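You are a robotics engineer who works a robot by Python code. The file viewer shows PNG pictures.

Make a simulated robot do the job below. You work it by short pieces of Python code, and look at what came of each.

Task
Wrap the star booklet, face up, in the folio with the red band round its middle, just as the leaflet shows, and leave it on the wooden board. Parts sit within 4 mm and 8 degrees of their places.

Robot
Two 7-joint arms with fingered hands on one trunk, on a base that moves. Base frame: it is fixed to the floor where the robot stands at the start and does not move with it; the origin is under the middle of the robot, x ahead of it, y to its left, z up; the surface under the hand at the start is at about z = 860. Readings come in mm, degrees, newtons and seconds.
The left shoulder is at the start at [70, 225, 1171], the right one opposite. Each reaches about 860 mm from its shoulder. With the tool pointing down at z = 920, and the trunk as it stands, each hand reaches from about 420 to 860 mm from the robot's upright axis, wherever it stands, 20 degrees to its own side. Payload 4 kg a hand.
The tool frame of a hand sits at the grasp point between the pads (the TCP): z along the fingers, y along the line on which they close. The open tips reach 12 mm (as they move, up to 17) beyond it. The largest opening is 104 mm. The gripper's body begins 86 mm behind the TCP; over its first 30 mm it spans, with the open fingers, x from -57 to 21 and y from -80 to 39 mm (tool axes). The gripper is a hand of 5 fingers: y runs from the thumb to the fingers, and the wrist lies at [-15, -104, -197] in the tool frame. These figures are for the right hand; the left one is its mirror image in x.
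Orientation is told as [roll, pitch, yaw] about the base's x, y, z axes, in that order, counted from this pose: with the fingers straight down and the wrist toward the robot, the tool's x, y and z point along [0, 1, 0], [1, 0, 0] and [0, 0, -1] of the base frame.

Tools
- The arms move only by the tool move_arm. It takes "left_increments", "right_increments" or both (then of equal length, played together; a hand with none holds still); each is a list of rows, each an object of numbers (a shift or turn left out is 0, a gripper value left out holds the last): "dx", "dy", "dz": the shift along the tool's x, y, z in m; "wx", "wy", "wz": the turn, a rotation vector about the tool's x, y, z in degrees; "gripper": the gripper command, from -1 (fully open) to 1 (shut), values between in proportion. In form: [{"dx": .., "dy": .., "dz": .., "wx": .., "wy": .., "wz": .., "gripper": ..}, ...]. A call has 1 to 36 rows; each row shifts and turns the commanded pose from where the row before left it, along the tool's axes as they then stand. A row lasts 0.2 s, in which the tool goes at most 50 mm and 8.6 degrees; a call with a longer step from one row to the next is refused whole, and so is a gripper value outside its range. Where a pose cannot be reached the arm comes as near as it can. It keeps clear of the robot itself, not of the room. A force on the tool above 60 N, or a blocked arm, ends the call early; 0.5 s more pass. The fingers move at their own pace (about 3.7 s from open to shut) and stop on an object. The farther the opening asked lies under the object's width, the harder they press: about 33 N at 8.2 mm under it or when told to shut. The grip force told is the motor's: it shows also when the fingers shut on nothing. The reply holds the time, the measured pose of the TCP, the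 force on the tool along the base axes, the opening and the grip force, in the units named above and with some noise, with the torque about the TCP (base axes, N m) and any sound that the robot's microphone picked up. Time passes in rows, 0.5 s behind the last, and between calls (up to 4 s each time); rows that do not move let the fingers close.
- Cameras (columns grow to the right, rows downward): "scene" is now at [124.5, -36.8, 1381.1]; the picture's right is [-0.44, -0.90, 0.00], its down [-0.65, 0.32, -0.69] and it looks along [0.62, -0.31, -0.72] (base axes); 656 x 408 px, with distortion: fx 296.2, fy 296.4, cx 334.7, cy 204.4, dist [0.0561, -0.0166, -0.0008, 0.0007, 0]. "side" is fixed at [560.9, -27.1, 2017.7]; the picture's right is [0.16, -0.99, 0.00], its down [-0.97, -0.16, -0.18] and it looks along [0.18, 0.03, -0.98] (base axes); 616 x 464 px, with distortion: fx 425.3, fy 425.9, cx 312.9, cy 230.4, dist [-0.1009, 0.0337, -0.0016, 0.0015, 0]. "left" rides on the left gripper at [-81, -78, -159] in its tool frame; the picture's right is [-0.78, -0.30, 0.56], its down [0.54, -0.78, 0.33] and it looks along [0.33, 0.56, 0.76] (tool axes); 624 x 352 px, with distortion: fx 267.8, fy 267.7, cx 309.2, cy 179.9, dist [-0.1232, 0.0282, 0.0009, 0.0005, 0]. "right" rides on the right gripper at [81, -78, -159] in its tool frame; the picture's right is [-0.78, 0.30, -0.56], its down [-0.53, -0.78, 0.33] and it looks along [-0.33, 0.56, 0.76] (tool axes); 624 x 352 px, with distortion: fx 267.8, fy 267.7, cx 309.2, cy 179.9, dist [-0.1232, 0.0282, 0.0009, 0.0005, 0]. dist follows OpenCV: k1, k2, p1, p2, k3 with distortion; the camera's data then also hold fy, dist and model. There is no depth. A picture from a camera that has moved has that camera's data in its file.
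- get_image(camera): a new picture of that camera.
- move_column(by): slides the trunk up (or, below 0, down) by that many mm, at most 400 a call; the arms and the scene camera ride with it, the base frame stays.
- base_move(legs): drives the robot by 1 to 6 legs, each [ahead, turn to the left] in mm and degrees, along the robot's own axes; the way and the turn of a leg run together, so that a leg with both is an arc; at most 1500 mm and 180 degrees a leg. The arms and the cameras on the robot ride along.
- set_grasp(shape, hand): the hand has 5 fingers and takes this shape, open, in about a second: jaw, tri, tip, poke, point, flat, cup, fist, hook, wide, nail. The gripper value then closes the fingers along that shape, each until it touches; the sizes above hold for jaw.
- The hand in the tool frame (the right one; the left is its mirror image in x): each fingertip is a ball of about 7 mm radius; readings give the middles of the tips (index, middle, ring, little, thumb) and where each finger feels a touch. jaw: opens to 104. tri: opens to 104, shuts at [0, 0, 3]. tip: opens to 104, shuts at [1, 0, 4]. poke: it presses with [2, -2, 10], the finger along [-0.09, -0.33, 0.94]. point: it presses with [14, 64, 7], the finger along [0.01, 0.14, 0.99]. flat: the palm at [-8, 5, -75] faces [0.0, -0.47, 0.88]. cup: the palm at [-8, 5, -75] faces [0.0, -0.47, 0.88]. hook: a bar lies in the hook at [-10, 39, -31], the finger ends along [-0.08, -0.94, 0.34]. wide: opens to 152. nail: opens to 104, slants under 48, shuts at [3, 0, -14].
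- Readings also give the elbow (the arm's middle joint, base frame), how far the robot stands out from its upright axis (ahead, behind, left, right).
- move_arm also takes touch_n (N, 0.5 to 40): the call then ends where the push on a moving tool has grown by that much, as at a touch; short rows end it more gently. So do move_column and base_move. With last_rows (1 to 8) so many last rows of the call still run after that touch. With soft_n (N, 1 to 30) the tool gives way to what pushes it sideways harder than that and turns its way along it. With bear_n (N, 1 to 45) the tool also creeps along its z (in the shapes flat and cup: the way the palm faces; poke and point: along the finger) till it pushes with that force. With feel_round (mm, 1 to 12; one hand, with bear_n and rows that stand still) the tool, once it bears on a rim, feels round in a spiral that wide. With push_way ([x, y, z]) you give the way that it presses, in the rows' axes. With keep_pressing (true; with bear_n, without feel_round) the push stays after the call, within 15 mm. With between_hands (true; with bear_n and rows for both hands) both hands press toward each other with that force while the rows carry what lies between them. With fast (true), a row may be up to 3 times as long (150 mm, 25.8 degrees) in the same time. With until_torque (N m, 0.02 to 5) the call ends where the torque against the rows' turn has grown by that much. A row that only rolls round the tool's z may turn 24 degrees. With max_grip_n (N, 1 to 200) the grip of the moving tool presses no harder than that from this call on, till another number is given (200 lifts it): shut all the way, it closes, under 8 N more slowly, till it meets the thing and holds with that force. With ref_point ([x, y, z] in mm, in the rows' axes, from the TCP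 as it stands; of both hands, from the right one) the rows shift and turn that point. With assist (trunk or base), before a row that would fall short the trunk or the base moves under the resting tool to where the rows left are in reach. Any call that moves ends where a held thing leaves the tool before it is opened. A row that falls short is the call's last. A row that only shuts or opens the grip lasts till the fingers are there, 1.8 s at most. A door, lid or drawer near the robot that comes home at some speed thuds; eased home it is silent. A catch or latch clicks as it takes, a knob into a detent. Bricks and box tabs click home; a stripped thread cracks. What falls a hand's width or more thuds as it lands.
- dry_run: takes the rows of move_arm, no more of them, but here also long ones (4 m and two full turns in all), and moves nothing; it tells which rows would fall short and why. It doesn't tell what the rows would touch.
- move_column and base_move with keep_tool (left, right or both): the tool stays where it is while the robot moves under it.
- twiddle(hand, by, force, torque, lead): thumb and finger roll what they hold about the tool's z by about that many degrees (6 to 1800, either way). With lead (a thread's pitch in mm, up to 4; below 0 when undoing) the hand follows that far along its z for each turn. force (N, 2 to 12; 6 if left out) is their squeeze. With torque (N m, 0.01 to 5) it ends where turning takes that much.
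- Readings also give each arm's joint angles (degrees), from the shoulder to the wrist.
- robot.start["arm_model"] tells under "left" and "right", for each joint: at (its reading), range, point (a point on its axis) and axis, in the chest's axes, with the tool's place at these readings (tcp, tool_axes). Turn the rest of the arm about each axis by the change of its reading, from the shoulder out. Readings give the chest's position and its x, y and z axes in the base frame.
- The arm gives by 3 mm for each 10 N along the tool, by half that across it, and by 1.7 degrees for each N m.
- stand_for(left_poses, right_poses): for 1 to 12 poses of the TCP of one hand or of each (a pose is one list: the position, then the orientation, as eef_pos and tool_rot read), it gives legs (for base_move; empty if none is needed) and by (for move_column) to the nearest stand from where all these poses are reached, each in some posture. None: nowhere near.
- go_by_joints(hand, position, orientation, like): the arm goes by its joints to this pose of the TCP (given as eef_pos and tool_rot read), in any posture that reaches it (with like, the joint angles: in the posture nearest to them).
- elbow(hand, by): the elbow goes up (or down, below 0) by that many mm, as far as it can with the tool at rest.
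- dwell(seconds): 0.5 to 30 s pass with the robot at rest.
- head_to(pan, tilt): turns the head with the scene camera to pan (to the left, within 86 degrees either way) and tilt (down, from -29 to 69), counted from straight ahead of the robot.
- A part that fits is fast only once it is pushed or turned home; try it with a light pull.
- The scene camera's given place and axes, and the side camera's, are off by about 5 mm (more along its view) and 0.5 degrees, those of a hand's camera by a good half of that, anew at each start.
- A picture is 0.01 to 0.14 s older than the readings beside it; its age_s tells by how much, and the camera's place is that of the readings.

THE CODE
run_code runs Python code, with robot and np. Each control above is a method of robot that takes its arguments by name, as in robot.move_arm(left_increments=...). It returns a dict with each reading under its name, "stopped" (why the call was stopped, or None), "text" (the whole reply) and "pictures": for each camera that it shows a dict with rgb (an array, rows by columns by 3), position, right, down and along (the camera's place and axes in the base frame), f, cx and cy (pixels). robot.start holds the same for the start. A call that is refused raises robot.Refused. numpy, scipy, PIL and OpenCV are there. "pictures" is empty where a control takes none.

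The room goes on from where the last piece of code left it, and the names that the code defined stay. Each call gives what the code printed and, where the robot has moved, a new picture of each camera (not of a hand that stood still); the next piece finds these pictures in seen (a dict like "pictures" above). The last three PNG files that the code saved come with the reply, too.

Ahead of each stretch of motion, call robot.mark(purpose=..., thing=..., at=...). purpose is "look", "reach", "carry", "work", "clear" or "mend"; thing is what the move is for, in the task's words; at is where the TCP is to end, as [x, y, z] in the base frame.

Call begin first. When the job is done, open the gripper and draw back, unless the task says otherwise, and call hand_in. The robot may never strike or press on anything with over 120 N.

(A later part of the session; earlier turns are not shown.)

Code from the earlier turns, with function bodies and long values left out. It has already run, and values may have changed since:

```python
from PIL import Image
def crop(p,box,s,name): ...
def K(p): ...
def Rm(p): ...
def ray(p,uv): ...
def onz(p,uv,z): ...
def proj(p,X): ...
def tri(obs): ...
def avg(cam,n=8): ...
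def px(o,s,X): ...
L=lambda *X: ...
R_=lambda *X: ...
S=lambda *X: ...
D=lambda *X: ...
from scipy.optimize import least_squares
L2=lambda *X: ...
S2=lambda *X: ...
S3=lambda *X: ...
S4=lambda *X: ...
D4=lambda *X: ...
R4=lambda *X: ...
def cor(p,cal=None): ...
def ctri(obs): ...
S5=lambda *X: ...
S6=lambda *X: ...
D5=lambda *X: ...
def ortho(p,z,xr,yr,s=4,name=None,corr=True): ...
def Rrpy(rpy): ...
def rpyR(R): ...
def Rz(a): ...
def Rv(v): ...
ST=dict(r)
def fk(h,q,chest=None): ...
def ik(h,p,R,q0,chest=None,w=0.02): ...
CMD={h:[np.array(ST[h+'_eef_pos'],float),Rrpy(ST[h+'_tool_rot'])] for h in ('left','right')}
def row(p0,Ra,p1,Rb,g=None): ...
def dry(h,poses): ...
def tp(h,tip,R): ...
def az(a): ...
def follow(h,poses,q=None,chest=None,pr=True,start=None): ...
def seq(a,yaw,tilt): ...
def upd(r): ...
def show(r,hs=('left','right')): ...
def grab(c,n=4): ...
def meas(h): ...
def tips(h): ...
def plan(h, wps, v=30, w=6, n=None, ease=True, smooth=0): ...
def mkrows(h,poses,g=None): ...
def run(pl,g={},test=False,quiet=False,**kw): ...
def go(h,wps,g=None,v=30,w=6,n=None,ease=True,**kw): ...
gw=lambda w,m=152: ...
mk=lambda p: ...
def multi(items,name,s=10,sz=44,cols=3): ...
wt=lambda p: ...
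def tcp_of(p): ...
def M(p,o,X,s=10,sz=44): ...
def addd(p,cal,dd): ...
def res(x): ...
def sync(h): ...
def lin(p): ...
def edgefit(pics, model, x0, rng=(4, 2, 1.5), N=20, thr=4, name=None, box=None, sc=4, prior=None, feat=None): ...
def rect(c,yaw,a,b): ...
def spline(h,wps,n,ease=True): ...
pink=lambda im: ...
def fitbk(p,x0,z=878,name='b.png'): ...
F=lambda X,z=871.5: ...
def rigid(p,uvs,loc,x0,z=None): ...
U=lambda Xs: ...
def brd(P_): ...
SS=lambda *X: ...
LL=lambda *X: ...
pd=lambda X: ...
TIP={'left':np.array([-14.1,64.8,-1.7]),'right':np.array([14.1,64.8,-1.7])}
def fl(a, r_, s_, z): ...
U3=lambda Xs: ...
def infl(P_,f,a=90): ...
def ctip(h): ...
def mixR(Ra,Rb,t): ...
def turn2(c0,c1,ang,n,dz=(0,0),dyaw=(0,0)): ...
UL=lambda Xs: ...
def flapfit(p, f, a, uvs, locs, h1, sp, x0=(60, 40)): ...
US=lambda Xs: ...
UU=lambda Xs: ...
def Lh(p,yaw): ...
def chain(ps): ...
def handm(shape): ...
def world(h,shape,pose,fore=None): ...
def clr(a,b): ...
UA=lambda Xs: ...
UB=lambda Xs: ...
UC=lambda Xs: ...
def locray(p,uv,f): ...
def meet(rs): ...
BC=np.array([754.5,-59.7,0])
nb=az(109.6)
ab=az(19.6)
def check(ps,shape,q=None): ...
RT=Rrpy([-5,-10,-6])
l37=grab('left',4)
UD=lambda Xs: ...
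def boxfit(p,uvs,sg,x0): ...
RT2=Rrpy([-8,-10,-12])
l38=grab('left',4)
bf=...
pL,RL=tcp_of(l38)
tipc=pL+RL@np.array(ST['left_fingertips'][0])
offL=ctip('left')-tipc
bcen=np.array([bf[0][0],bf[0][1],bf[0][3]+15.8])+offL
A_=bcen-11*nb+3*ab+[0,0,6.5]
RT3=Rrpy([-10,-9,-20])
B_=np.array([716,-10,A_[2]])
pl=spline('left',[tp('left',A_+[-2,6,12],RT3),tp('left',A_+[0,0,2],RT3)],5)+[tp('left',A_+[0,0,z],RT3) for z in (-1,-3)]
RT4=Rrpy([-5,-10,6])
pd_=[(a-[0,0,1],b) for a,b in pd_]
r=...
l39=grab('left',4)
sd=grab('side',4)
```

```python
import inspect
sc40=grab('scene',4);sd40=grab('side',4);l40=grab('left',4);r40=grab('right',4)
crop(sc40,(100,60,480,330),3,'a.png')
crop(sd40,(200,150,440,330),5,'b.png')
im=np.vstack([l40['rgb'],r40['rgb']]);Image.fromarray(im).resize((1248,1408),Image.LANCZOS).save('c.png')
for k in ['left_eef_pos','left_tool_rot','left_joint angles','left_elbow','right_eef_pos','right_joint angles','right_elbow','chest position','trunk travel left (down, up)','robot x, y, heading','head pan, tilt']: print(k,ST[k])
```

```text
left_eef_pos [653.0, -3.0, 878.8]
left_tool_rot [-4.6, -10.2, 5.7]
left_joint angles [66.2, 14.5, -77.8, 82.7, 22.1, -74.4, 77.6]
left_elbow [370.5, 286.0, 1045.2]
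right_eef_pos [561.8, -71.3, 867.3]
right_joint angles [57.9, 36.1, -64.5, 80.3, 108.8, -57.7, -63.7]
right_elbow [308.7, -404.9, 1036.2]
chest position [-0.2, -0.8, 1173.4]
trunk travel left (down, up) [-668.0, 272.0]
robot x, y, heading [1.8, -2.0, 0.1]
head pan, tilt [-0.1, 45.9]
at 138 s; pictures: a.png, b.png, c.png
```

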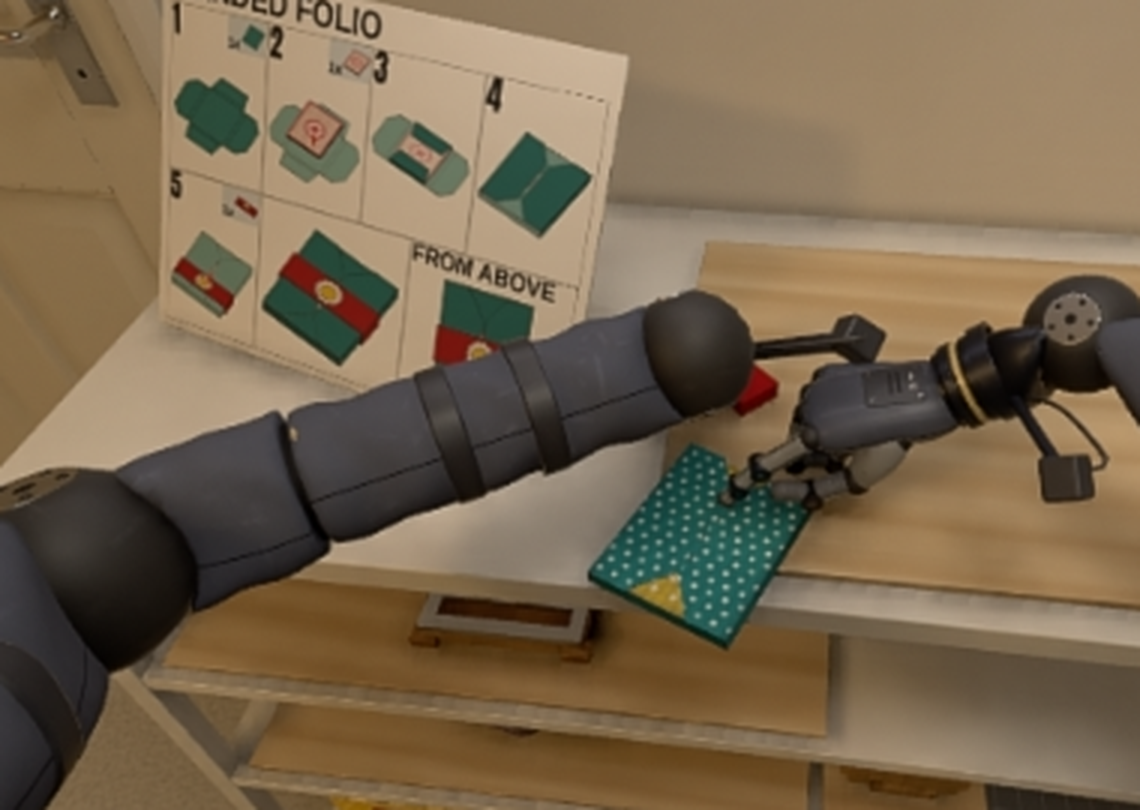

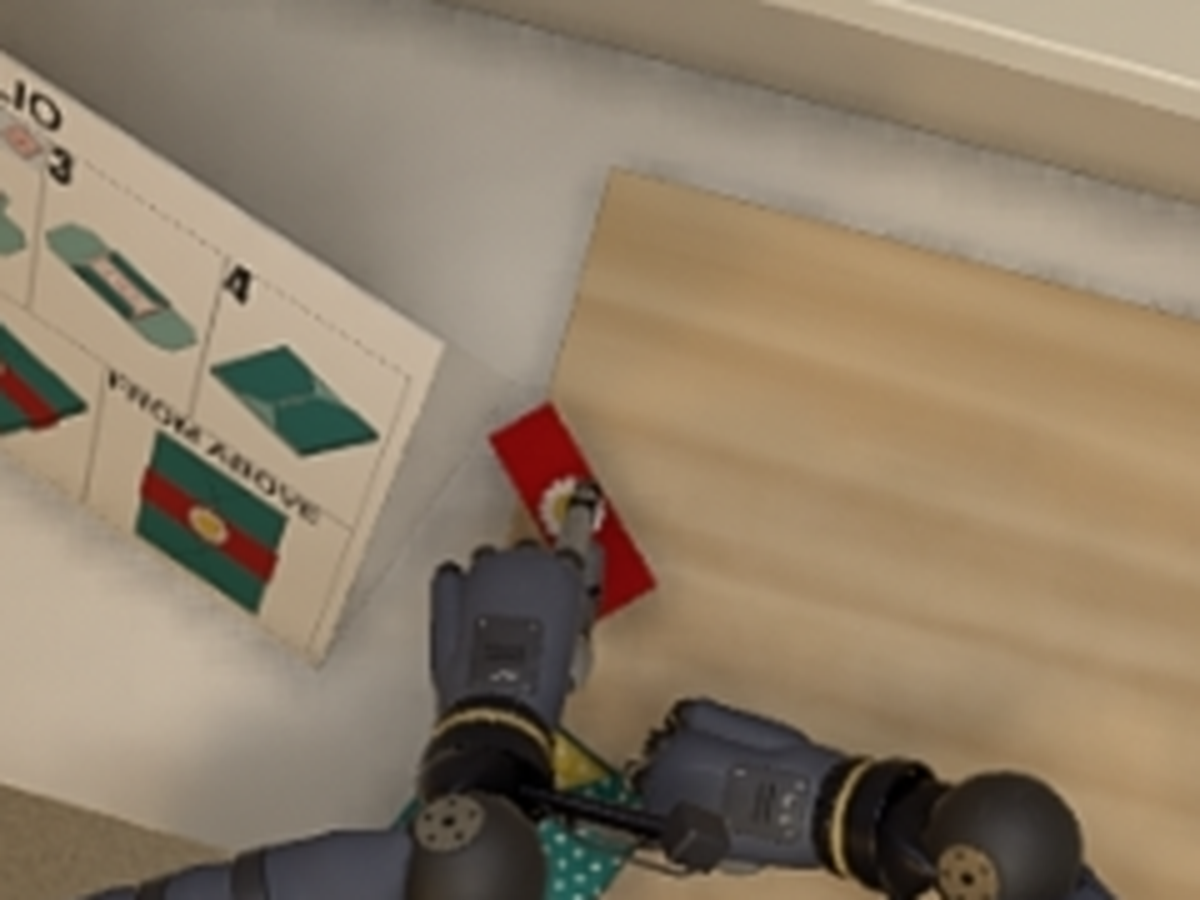

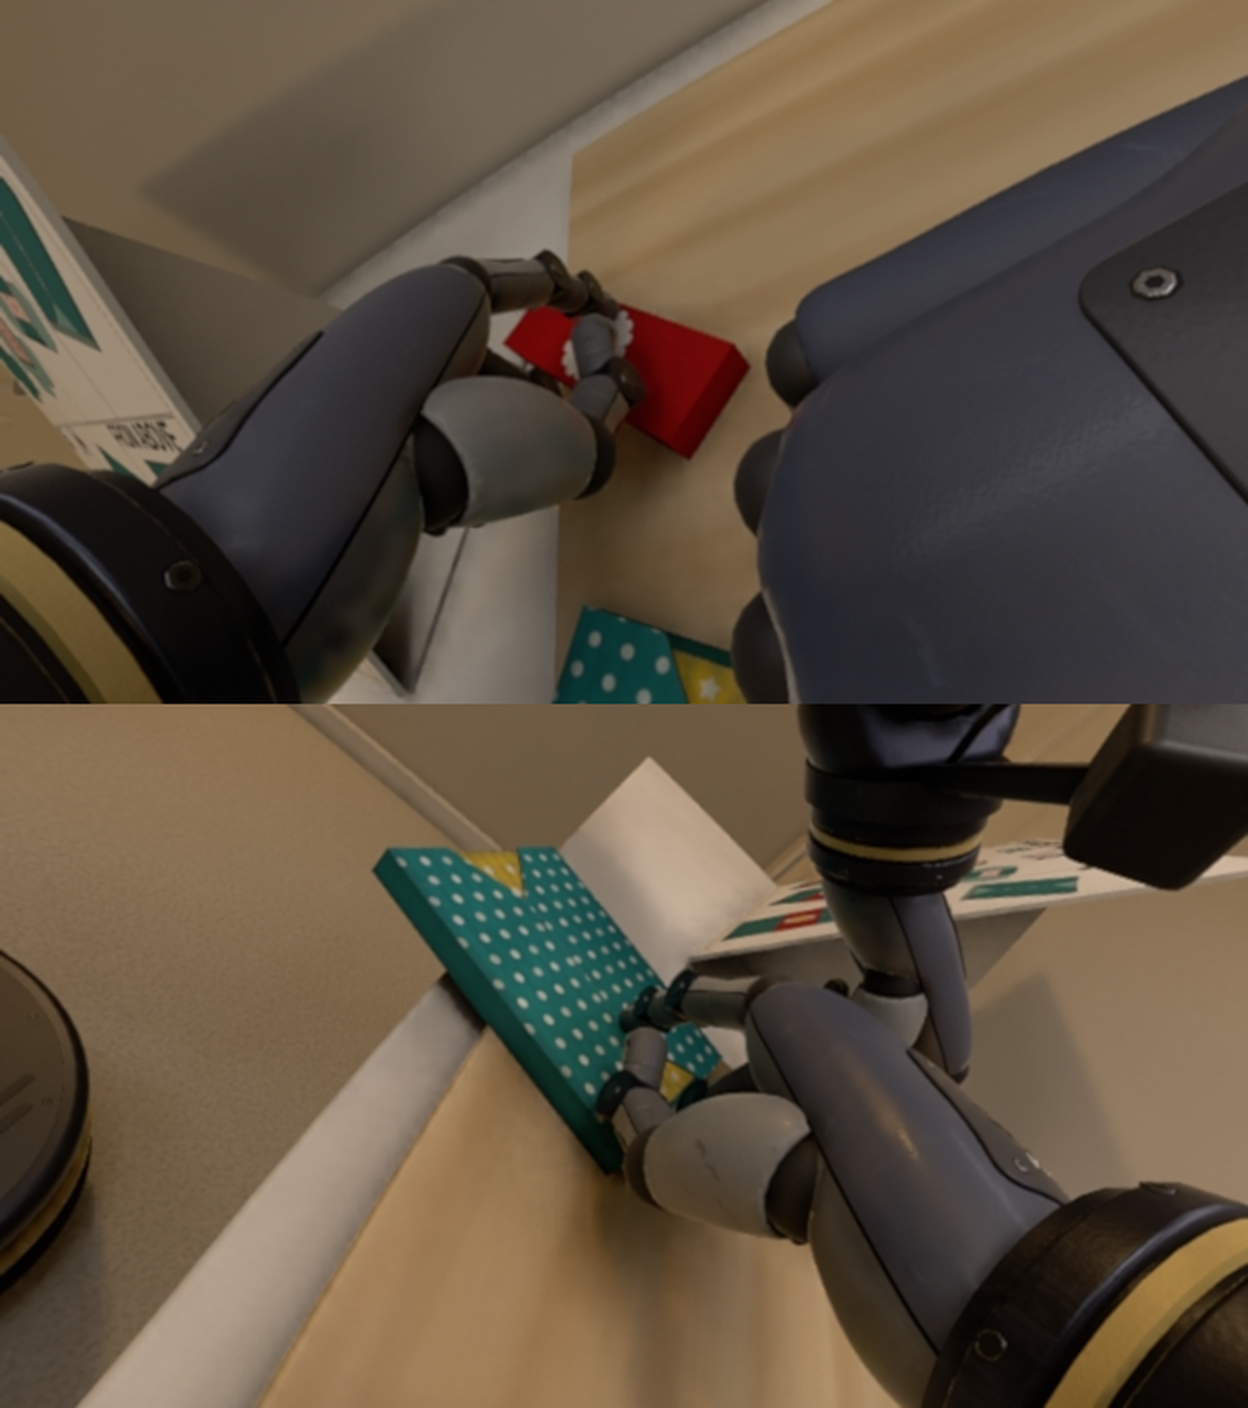

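```python
uvs=[px((200,80),4,X) for X in [(204,365),(666,367),(548,570),(580,600),(703,412)]]
sg=[(1,1,1),(-1,-1,1),(-1,1,1),(-1,1,0),(-1,-1,0)]
bf,e=boxfit(l39,uvs,sg,[707,0,39,869,117,40,15.8]);print(bf,e)
for X in [(489,436),(552,401),(657,583)]: print(onz(cor(sd40),px((200,150),5,X),885))
tc,Rc=tcp_of(l40);print(tc,rpyR(Rc),meas('left')[0])
for yaw in (bf[2],):
    R=Rrpy([0,0,yaw]);p=np.array([bf[0],bf[1],878])-R@[8,0,0]
    check([(p+[0,0,dz],R) for dz in (60,40,20,0)],72)
    dry('left',[(p+[0,0,40],R),(p,R)])
print(Rrpy([0,0,39]))
```

```text
[703.19  -1.51  39.69 873.57 117.    38.99  13.89] 1.4291227536164115
[738.43  48.64 885.  ]
[762.95  17.96 885.  ]
[674.05 -53.7  885.  ]
[654.27  -0.99 878.05] [ -4.65 -10.01   5.87] [653.   -3.  878.8]
[708.  -8. 938.] [ 0.  0. 40.] leaf 24 right (31, [651.0, -55.0, 960.0]) 0.0
[708.  -8. 918.] [ 0.  0. 40.] leaf 31 right (30, [651.0, -55.0, 940.0]) 0.0
[708.  -8. 898.] [ 0.  0. 40.] leaf 39 right (29, [651.0, -55.0, 920.0]) 0.0
[708.  -8. 878.] [ 0.  0. 40.] leaf 46 right (31, [654.0, -53.0, 918.0]) 0.0
[[-0.63  0.78  0.  ]
 [ 0.78  0.63  0.  ]
 [ 0.    0.   -1.  ]]
at 138 s; pictures: scene, side
```

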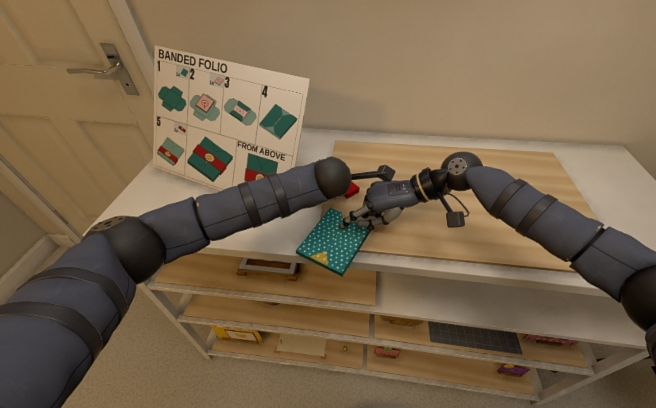

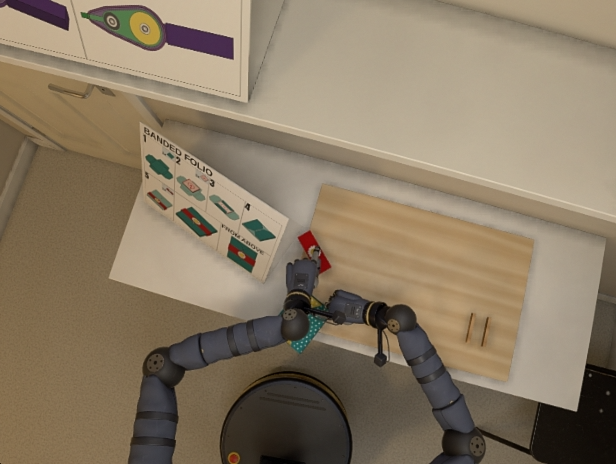

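```python
for X,z in zip(uvs,[884.8,884.8,884.8,869,869]): print(onz(cor(l39),X,z))
Rg=Rrpy([0,0,39]);pg=np.array([706,-2.5,878.])-Rg@[8,0,0]
for d,dz in [(0,30),(6,30),(10,30),(6,22)]:
    check([(pg+az(39)*d+[0,0,dz],Rg)],85)
print(dry('left',[(pg+az(39)*6+[0,0,25],Rg),(pg,Rg)]))
ps=spline('left',[(CMD['left'][0]+[2,0,14],mixR(CMD['left'][1],Rg,.05)),(pg+az(39)*5+[0,0,28],Rg)],9)
check(ps,'point');run({'left':ps},test=True)
for a,b in ps: print((a+b@[-14,64,7]).round(1))
```

```text
[739.7  53.  884.8]
[674.06 -52.65 884.8 ]
[646.41 -23.56 884.8 ]
[648.38 -21.92 869.  ]
[674.06 -53.22 869.  ]
[711.  -9. 908.] [ 0.  0. 39.] leaf 37 right (20, [643.0, -63.0, 930.0]) 0.1
[716.  -5. 908.] [ 0.  0. 39.] leaf 35 right (25, [648.0, -60.0, 930.0]) 0.1
[719.  -2. 908.] [ 0.  0. 39.] leaf 34 right (29, [651.0, -57.0, 930.0]) 0.1
[716.  -5. 900.] [ 0.  0. 39.] leaf 38 right (25, [648.0, -60.0, 922.0]) 0.1
{'stopped': None, 'text': 'every row is in reach\nleft fingertips at the last pose, as now bent (base frame): [[767.0, 21.0, 878.0], [700.0, -6.0, 934.0], [688.0, 5.0, 940.0], [680.0, 14.0, 944.0], [747.0, -3.0, 904.0]]', 'every row is in reach': '', 'left fingertips at the last pose, as now bent (base frame)': [[767.0, 21.0, 878.0], [700.0, -6.0, 934.0], [688.0, 5.0, 940.0], [680.0, 14.0, 944.0], [747.0, -3.0, 904.0]], 'pictures': {}}
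[655.  -3. 890.] [ -5. -10.   7.] leaf 27 right (26, [612.0, -21.0, 965.0]) 0.0
[659.  -3. 895.] [-5. -9.  9.] leaf 26 right (28, [617.0, -23.0, 970.0]) 0.0
[664.  -3. 898.] [-4. -8. 13.] leaf 26 right (29, [625.0, -26.0, 974.0]) 0.0
[670.  -3. 901.] [-4. -6. 17.] leaf 25 right (33, [635.0, -29.0, 978.0]) 0.0
[679.  -4. 904.] [-3. -5. 21.] leaf 26 right (39, [644.0, -30.0, 987.0]) 0.0
[689.  -4. 905.] [-3. -3. 27.] leaf 27 right (48, [655.0, -33.0, 996.0]) 0.0
[700.  -5. 906.] [-2. -2. 32.] leaf 30 right (57, [661.0, -35.0, 1009.0]) 0.0
[709.  -5. 906.] [-1. -1. 36.] leaf 33 right (63, [649.0, -29.0, 1046.0]) 0.0
[715.  -6. 906.] [ 0.  0. 39.] leaf 36 right (67, [658.0, -32.0, 1047.0]) 0.0
every row is in reach
[720.8  -9.3 894.9]
[724.2  -6.7 898.8]
[729.3  -3.1 901.1]
[736.2   1.4 902.6]
[744.4   6.5 903. ]
[753.3  11.9 902.4]
[761.8  17.  901.2]
[768.9  21.2 899.9]
[773.5  23.8 899. ]
at 138 s; pictures: scene, side
```

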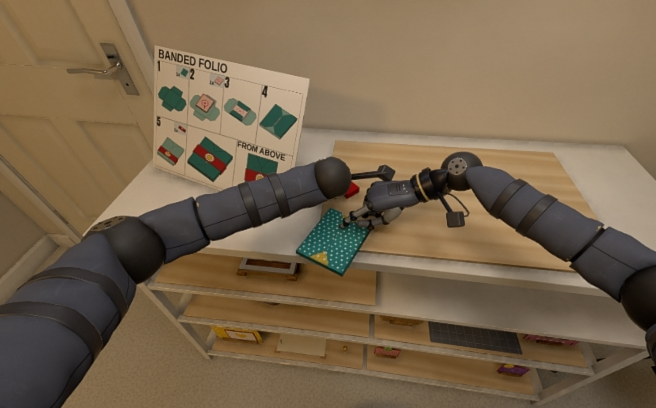

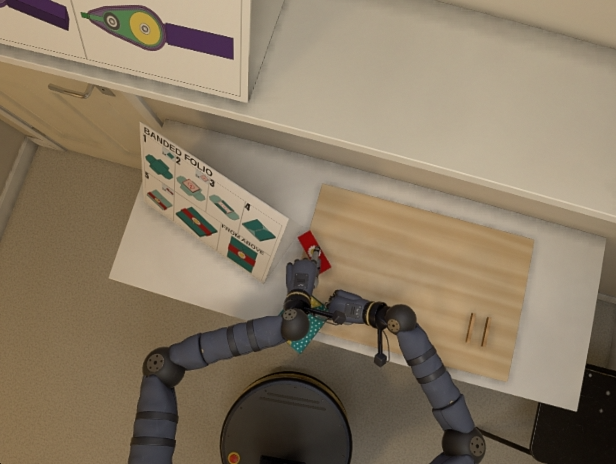

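```python
robot.mark(purpose='reach',thing='red band',at=pg.round().tolist())
ps=spline('left',[(CMD['left'][0]+[2,0,14],mixR(CMD['left'][1],Rg,.05)),(pg+az(39)*3+[0,0,35],Rg)],9)
r=run({'left':ps},quiet=True);print(r['stopped'])
r=upd(robot.set_grasp(shape='wide',hand='left'));show(r)
l41=grab('left',5);sd41=grab('side',4)
crop(l41,(200,100,480,330),4,'a.png');crop(sd41,(240,190,400,310),6,'b.png')
```

```text
left cmd [713.37  -6.83 913.  ] [ 0.  0. 39.]
None
stopped: None t 141.2
left_eef_pos: [713.1, -6.4, 910.3]
left_tool_rot: [0.4, 0.0, 38.9]
left_ft_force: [0.3, 0.8, -0.1]
left_ft_torque: [-0.03, 0.02, -0.02]
left_grip_width: 127.3
left_grip_force: 0.1
left_fingertips: [[-5.5, 82.6, -14.0], [11.0, 80.0, -12.1], [27.4, 78.6, -12.4], [46.2, 69.2, -27.7], [-3.3, -81.1, -11.8]]
left_joint angles: [79.8, -12.0, -78.0, 32.1, 36.0, -84.5, 84.1]
right_eef_pos: [561.8, -71.0, 867.2]
right_tool_rot: [-2.2, -16.4, 88.3]
right_ft_force: [-0.4, 0.9, 4.8]
right_ft_torque: [0.31, 0.12, 0.01]
right_grip_width: 95.7
right_grip_force: 0.1
right_fingertips: [[13.7, 61.6, 0.8], [-10.3, -6.9, -56.2], [-22.8, -9.8, -63.4], [-37.4, -10.3, -66.8], [18.3, 30.1, -27.6]]
right_touch: [[13.9, 60.3, 4.4], -, -, -, -]
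right_joint angles: [57.9, 36.1, -64.4, 80.4, 108.8, -57.7, -63.7]
chest position: [0.0, -0.6, 1173.3]
at 141 s; pictures: scene, right, left, side, a.png, b.png
```

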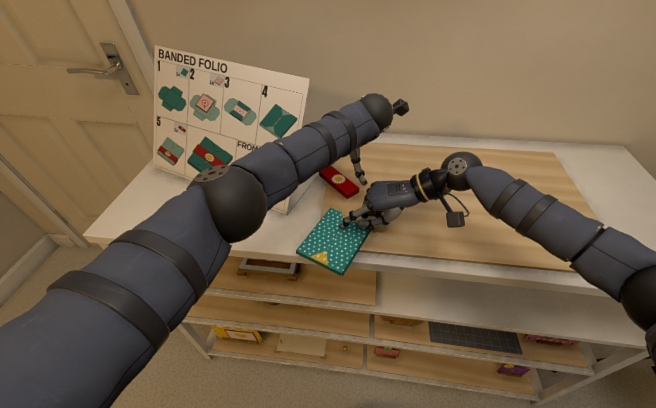

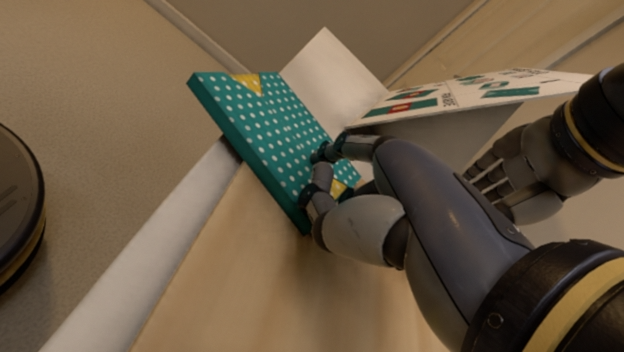

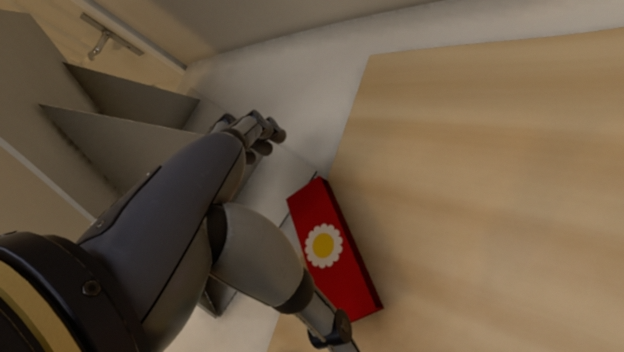

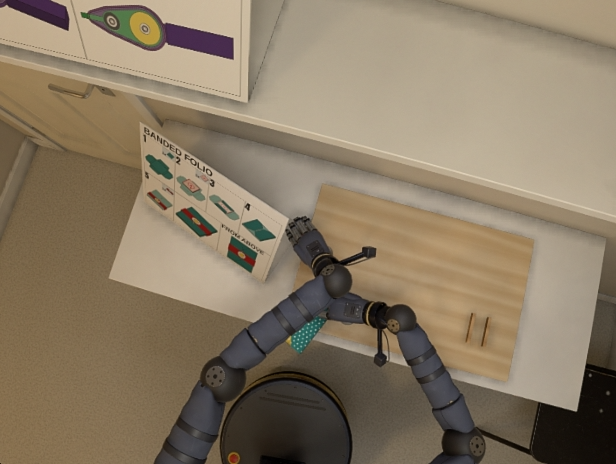

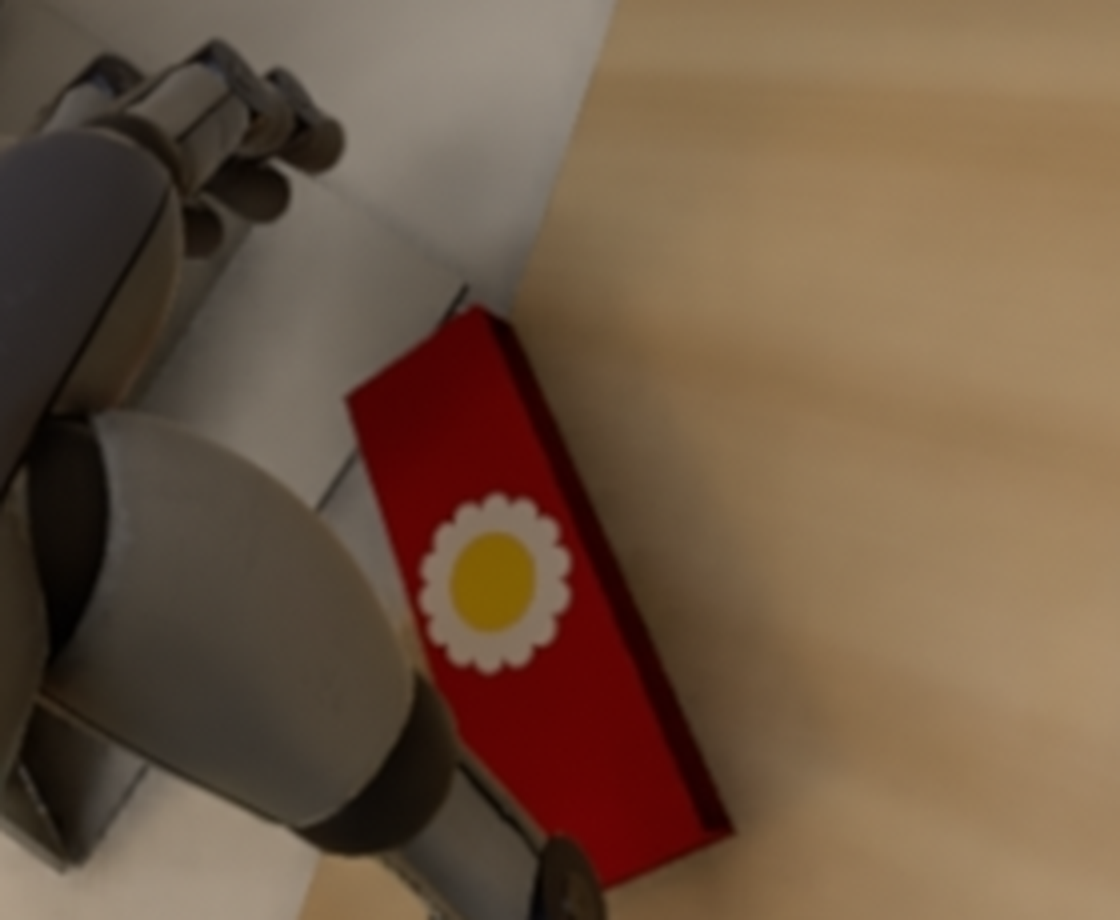

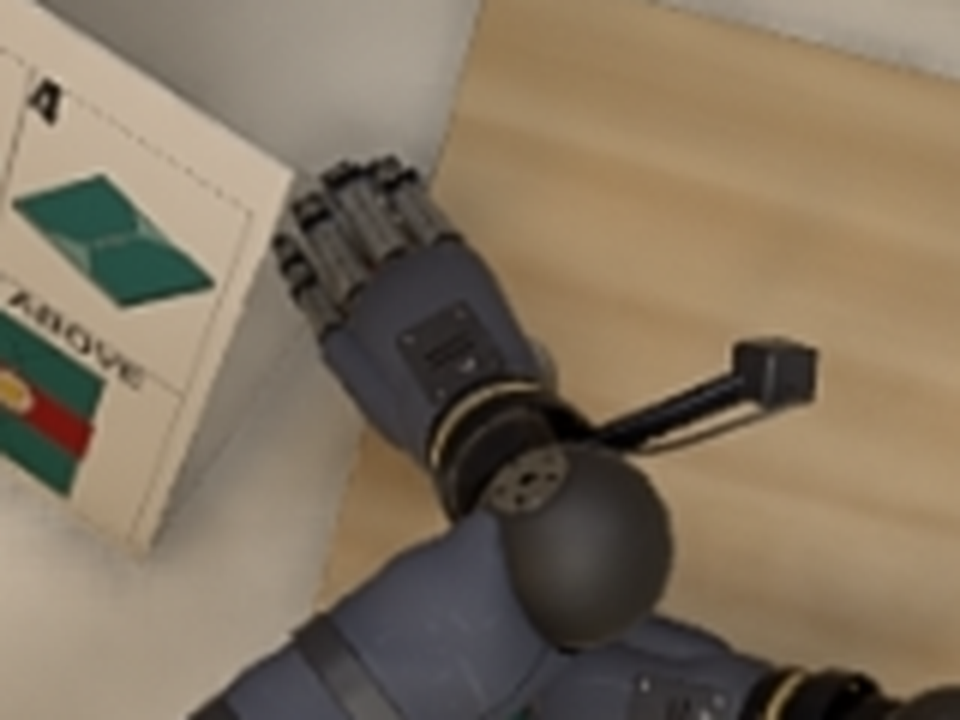

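```python
uvs=[px((200,100),4,X) for X in [(346,399),(477,304),(700,835),(736,832),(510,321)]]
sg=[(1,1,1),(1,-1,1),(-1,-1,1),(-1,-1,0),(1,-1,0)]
bf,e=boxfit(l41,uvs,sg,[707,0,39,869,117,40,15.8]);print(bf,e)
for X,z in zip(uvs,[884.8,884.8,884.8,869,869]): print(onz(cor(l41),X,z))
print('seal',onz(cor(l41),px((200,100),4,(493,582)),885.3))
tc,Rc=tcp_of(l41);print(tc,rpyR(Rc),meas('left')[0])
r=robot.get_image(camera='left');print(r['text'][:1500])
```

```text
[703.06  -0.99  39.54 870.84 117.    40.    14.4 ] 0.8492920149968484
[735.09  51.45 884.8 ]
[760.81  21.18 884.8 ]
[670.49 -52.91 884.8 ]
[670.45 -53.61 869.  ]
[762.29  22.48 869.  ]
seal [702.81  -0.9  885.3 ]
[711.82  -5.79 912.67] [ 0.29 -0.01 38.9 ] [713.1  -6.4 910.3]
taken
at 141 s; pictures: none, as the robot has not moved
```

```python
CMD['left']=[tc.copy(),Rc.copy()]
Rg=Rrpy([0,0,39.5]);pg=np.array([703,-1,880.])-Rg@[8,0,0]
ps=spline('left',[(pg+[0,0,18],Rg),(pg,Rg)],7)
r=run({'left':ps},{'left':gw(132)},max_grip_n=9)
l42=grab('left',5)
crop(l42,(200,80,480,310),4,'a.png')
tc,Rc=tcp_of(l42);print(tc,rpyR(Rc))
```

```text
stopped: None t 143.1
left_eef_pos: [709.0, -7.6, 877.8]
left_tool_rot: [0.3, -0.1, 39.5]
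left_ft_force: [0.5, -0.6, 0.1]
left_ft_torque: [0.0, 0.0, -0.01]
left_grip_width: 131.8
left_grip_force: 0.1
left_fingertips: [[-6.1, 73.2, -6.6], [11.3, 73.2, -4.2], [26.7, 73.8, -6.7], [42.9, 68.6, -28.8], [-0.3, -73.3, -7.1]]
left_joint angles: [78.2, -12.8, -83.6, 30.2, 39.2, -81.3, 87.0]
left joints allow a turn about the tool's z of: [110.0, 0.0]
chest position: [0.0, -0.8, 1173.0]
left cmd [708.09  -7.17 880.  ] [ 0.   0.  39.5]
[707.41  -7.16 878.54] [ 0.17  0.04 39.41]
at 143 s; pictures: scene, right, left, side, a.png
```

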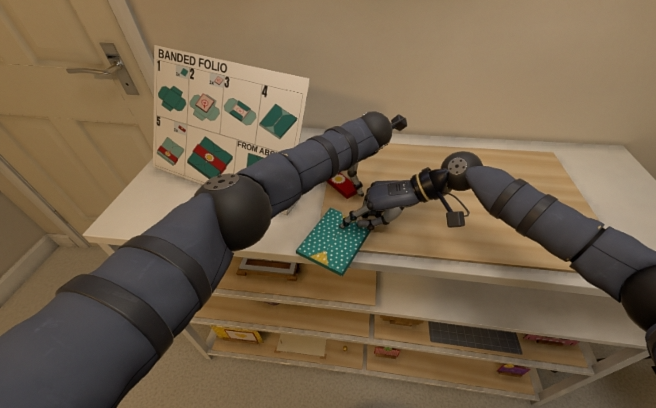

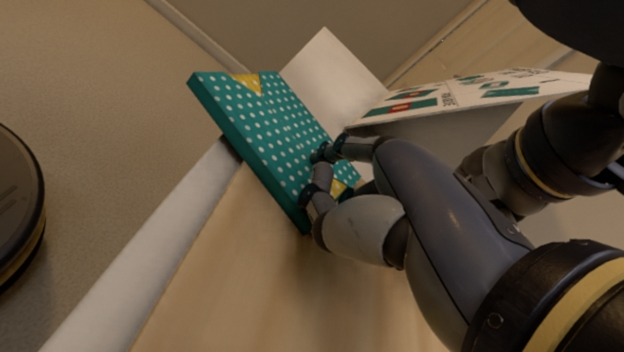

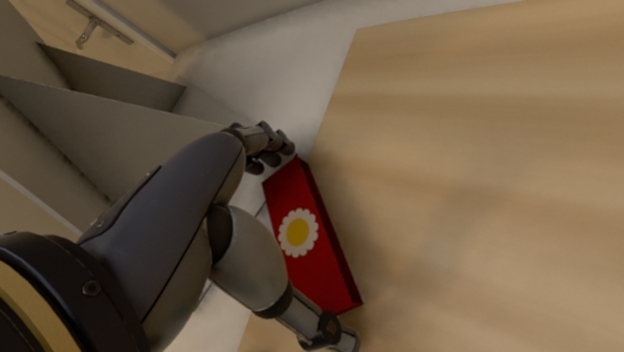

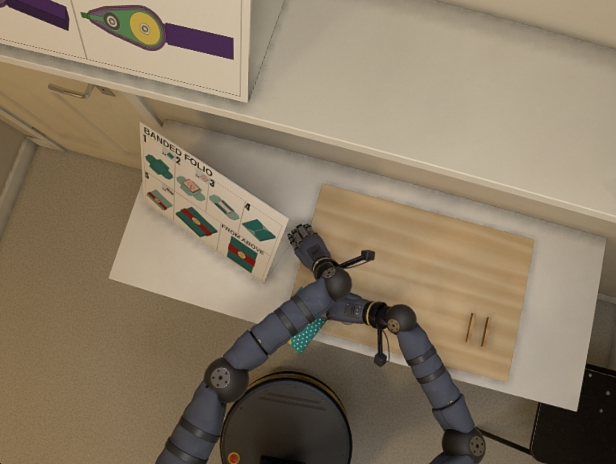

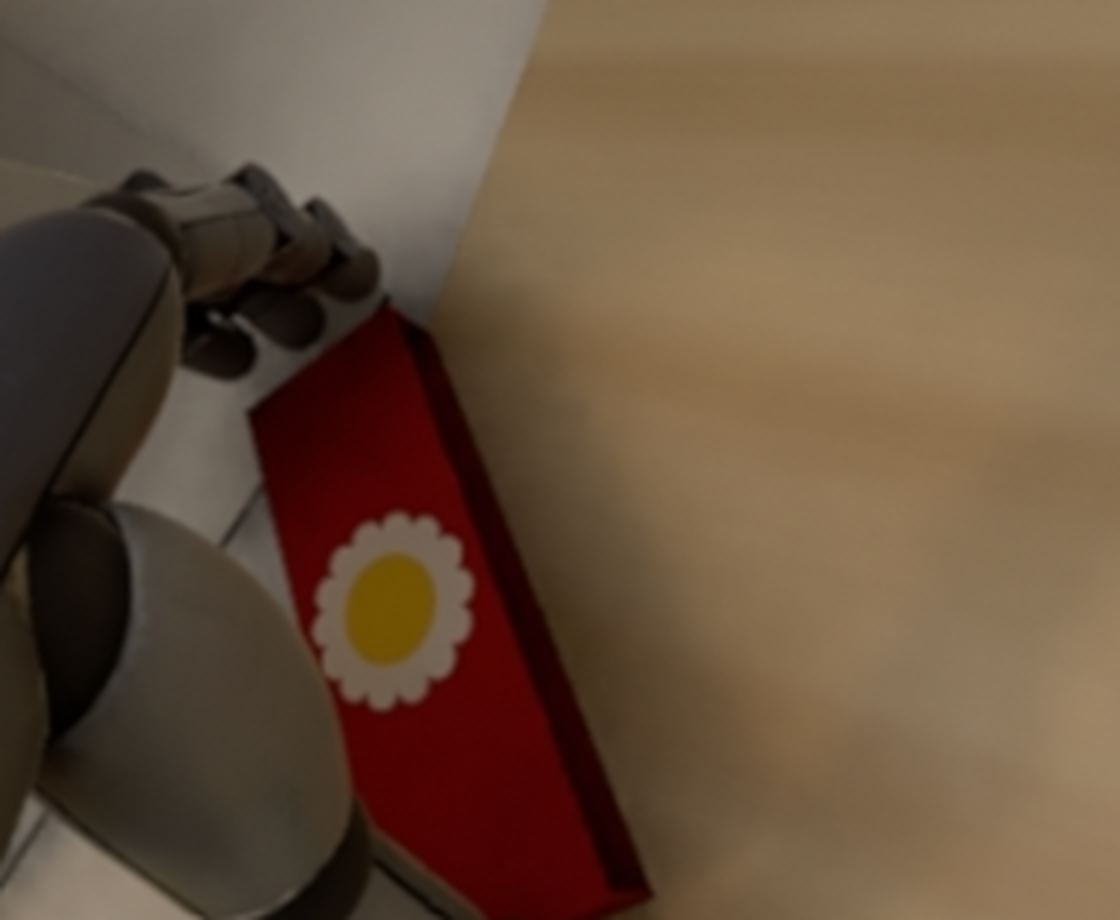

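```python
uv2=[px((200,80),4,X) for X in [(249,413),(388,305),(612,892),(654,895),(430,331)]]
bf,e=boxfit(l42,uv2,sg,[707,0,39,869,117,40,15.8]);print(bf,e)
print('tool',(np.array([bf[0],bf[1],bf[3]])-tc)@Rc)
for a,b in zip(uvs,uv2): print(ctri([l41,l42],[a,b]) if False else '',onz(cor(l42),b,885))
T=np.array(ST['left_fingertips'])@Rc.T+tc
uvT=proj(cor(l42),T);print(uvT)
multi([(l42,uvT[1],uvT),(l42,uvT[4],uvT),(l42,uv2[2],uv2)],'a.png',s=9,sz=56)
print(robot.start['arm_model']['left'])
```

```text
[702.88  -0.72  39.69 869.89 117.    39.91  14.42] 0.7933019682939744
tool [7.82 0.6  8.67]
 [734.73  50.8  885.  ]
 [760.35  20.88 885.  ]
 [671.06 -53.49 885.  ]
 [672.72 -59.75 885.  ]
 [755.18   8.34 885.  ]
[[286.58 147.21]
 [273.34 159.95]
 [258.66 168.16]
 [227.83 173.84]
 [343.91 338.17]]
{'at': [100.74, 31.68, -83.88, 95.98, 67.02, -84.55, 64.27], 'range': [[-66.0, 170.0], [-23.0, 147.0], [-147.0, 147.0], [2.0, 144.0], [-164.0, 164.0], [-115.0, 115.0], [-172.0, 172.0]], 'point': [[69.8, 155.1, 0.1], [69.8, 225.1, 0.1], [152.5, 277.1, 15.8], [355.5, 381.5, 56.5], [413.2, 301.3, 78.4], [498.2, 112.3, 117.2], [531.3, 112.4, 73.3]], 'axis': [[0.0, -1.0, 0.0001], [-0.1865, 0.0001, 0.9824], [-0.836, -0.5252, -0.1587], [0.2405, -0.0907, -0.9664], [-0.4033, 0.8963, -0.1845], [-0.7189, -0.4351, -0.542], [-0.6018, -0.0004, 0.7986]], 'slides': [False, False, False, False, False, False, False], 'tcp': [602.7, 97.4, -80.0], 'tool_axes': [[-0.0012, 1.0, -0.0003], [1.0, 0.0012, 0.0], [0.0, -0.0003, -1.0]]}
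at 143 s; pictures: a.png
```

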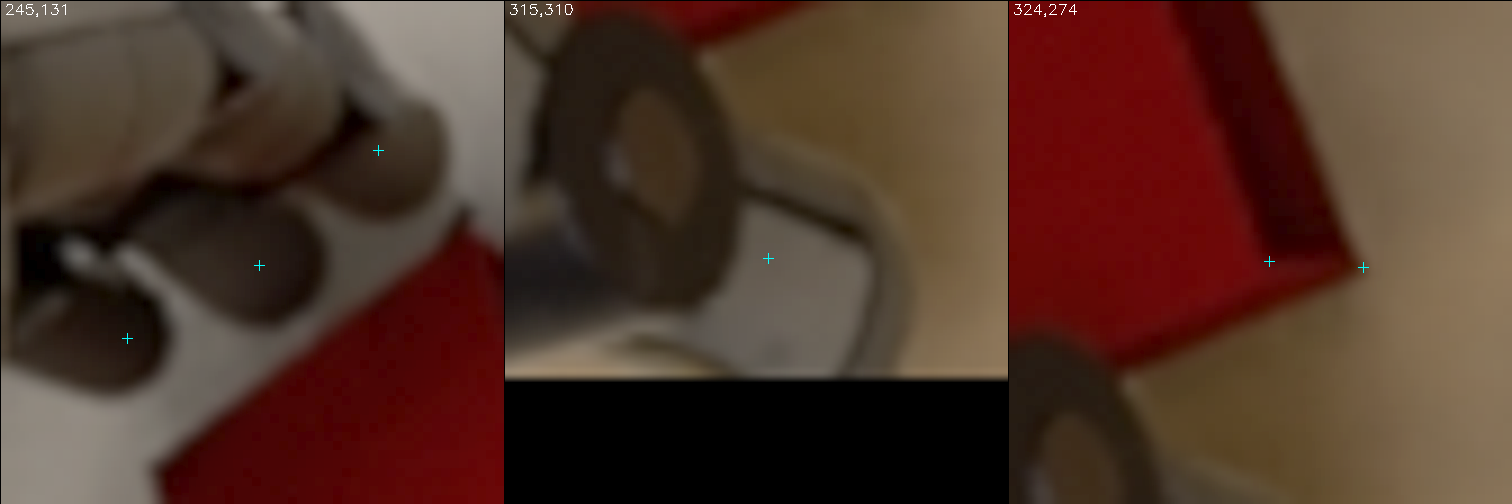

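```python
p1=CMD['left'][0]+Rg@[0,0.5,2.8]
r=run({'left':[(p1,Rg)]*6},{'left':[gw(132),gw(112),gw(112),gw(112),gw(112),gw(112)]},max_grip_n=10)
l43=grab('left',5)
crop(l43,(200,100,480,352),4,'a.png')
tc,Rc=tcp_of(l43);print(tc,rpyR(Rc))
```

```text
stopped: None t 145.2
left_eef_pos: [709.2, -6.2, 876.1]
left_tool_rot: [0.3, -0.1, 39.5]
left_ft_force: [0.5, 0.0, 1.4]
left_mean force: [-0.3, -0.29, 1.08]
left_ft_torque: [0.02, -0.05, -0.01]
left_grip_width: 115.9
left_grip_force: 10.0
left_fingertips: [[-6.6, 64.7, -0.4], [11.1, 63.6, 1.8], [28.1, 64.0, -0.1], [42.9, 57.0, -19.0], [-1.0, -62.4, -0.8]]
left_touch: [[-7.4, 58.8, -9.5], [11.3, 57.5, 0.5], [27.8, 57.5, -4.3], -, [-0.8, -57.6, -9.3]]
left_joint angles: [78.0, -12.9, -83.6, 29.6, 39.1, -80.8, 86.9]
left joints allow a turn about the tool's z of: [110.0, 0.0]
chest position: [-0.2, -0.9, 1172.9]
left cmd [708.47  -6.85 877.2 ] [ 0.   0.  39.5]
[708.38  -6.39 875.97] [ 0.22  0.06 39.5 ]
at 145 s; pictures: scene, left, side, a.png
```

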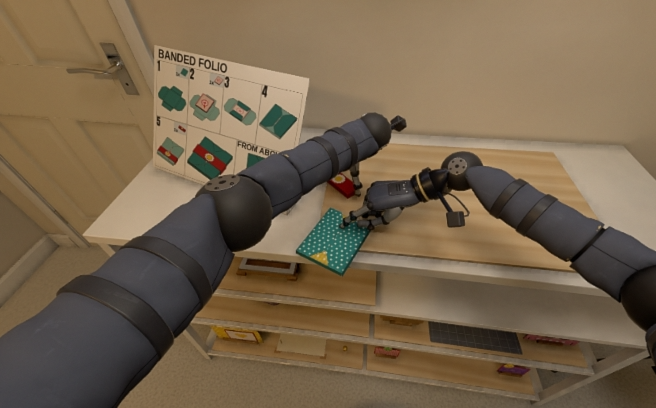

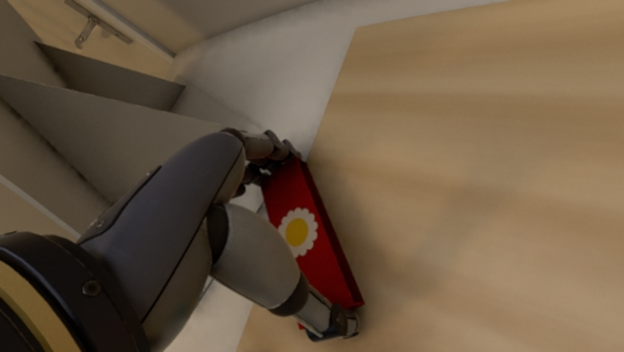

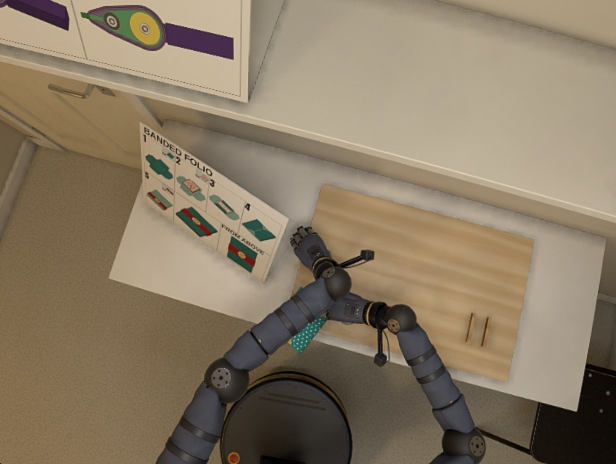

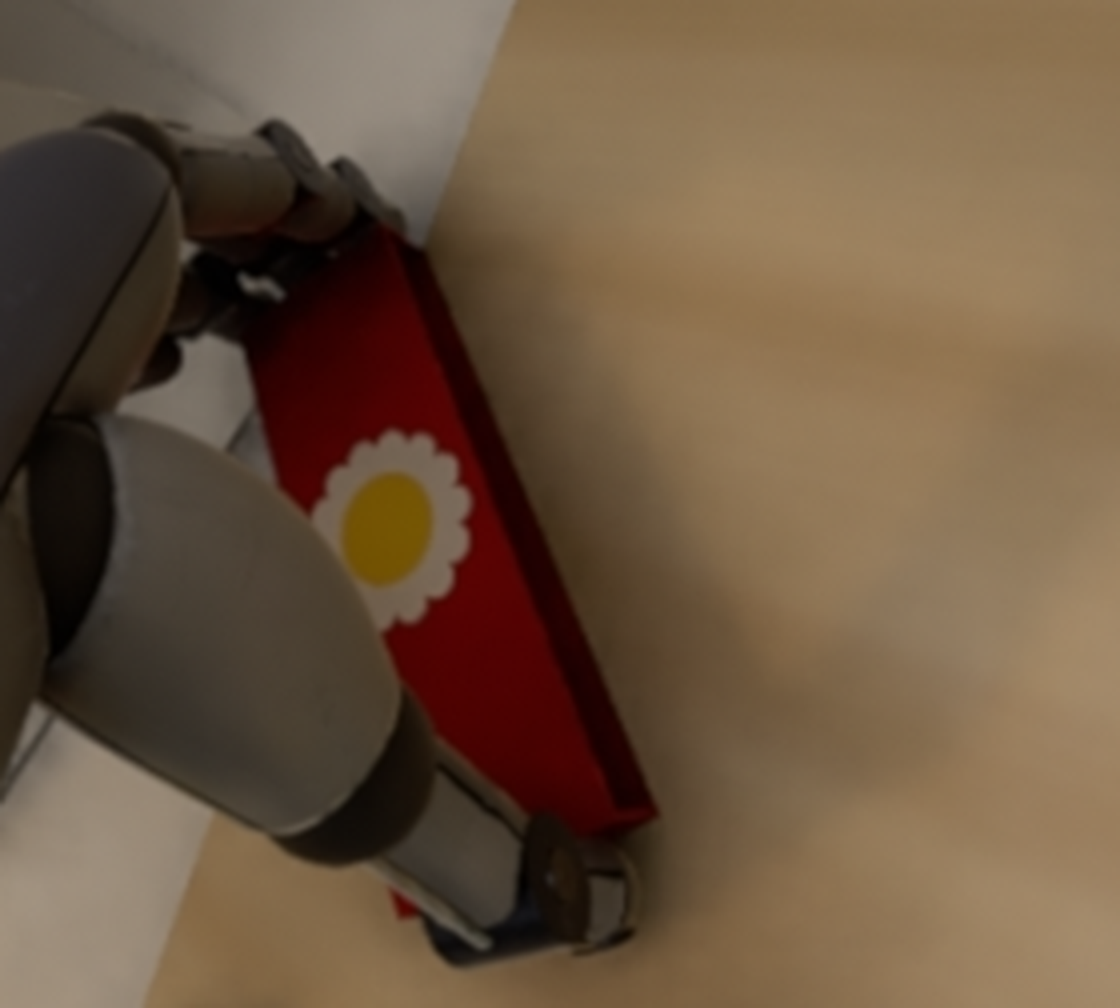

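```python
PC=np.array([521,8.5,869.]);A=az(-29)
Re=Rrpy([13,0,61])
lip=np.array([-12,0,-8.2])   # inner top lip in tool frame
pre=PC-A*(70+14)+[0,0,11.8+6]-Re@lip
print(pre)
p0=CMD['left'][0]
wps=[(p0+[-2,0,25],Rg),((650,5,925),Rrpy([0,0,36])),((560,25,935),Rrpy([2,0,40])),((470,50,918),Rrpy([8,0,54])),(pre,Re)]
ps=spline('left',wps,22)
check(ps,64);run({'left':ps},test=True)
```

```text
[435.69  55.79 881.51]
[708.  -7. 886.] [ 0.  0. 40.] leaf 43 right (38, [659.0, -48.0, 917.0]) 0.0
[707.  -7. 897.] [ 0.  0. 40.] leaf 38 right (36, [656.0, -49.0, 919.0]) 0.0
[705.  -7. 905.] [ 0.  0. 39.] leaf 34 right (34, [654.0, -49.0, 927.0]) 0.0
[696.  -5. 912.] [ 0.  0. 39.] leaf 28 right (27, [645.0, -46.0, 934.0]) 0.0
[680.  -2. 918.] [ 0.  0. 37.] leaf 19 right (18, [628.0, -42.0, 940.0]) 0.0
[660.   3. 923.] [ 0.  0. 36.] leaf 10 right (13, [606.0, -36.0, 945.0]) 0.0
[641.   7. 927.] [ 0.  0. 36.] leaf 2 right (12, [587.0, -32.0, 949.0]) 0.0
[621.  11. 930.] [ 0.  0. 37.] leaf 4 right (8, [569.0, -27.0, 932.0]) 0.0
[600.  16. 933.] [ 1.  0. 38.] leaf 15 right (-1, [549.0, -23.0, 935.0]) 0.0
[578.  21. 934.] [ 1.  0. 39.] leaf 24 right (8, [529.0, -19.0, 936.0]) 0.0
[559.  25. 935.] [ 2. -0. 40.] leaf 35 right (24, [510.0, -16.0, 937.0]) 0.0
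[540.  30. 934.] [ 3.  0. 42.] leaf 45 right (40, [493.0, -13.0, 936.0]) 0.0
[523.  35. 932.] [ 4.  0. 44.] leaf 55 right (55, [477.0, -9.0, 934.0]) 0.0
[506.  40. 929.] [ 5.  0. 47.] leaf 67 right (68, [463.0, -8.0, 944.0]) 0.0
[492.  45. 925.] [ 6.  0. 50.] leaf 78 right (72, [515.0, -88.0, 1085.0]) 0.0
[478.  48. 921.] [ 7.  0. 52.] leaf 88 right (71, [510.0, -85.0, 1079.0]) 0.0
[467.  51. 917.] [ 8. -0. 55.] leaf 97 right (67, [507.0, -83.0, 1073.0]) 0.0
[458.  52. 910.] [ 9. -0. 56.] leaf 104 right (60, [504.0, -82.0, 1064.0]) 0.0
[450.  54. 902.] [11. -0. 58.] leaf 109 right (52, [502.0, -81.0, 1053.0]) 0.0
[444.  55. 894.] [12.  0. 59.] leaf 113 right (44, [501.0, -80.0, 1043.0]) 0.0
[439.  55. 887.] [12.  0. 60.] leaf 117 right (38, [501.0, -79.0, 1034.0]) 0.0
[436.  56. 882.] [13.  0. 61.] leaf 120 right (33, [501.0, -79.0, 1028.0]) 0.0
every row is in reach
at 145 s; pictures: scene, side
```

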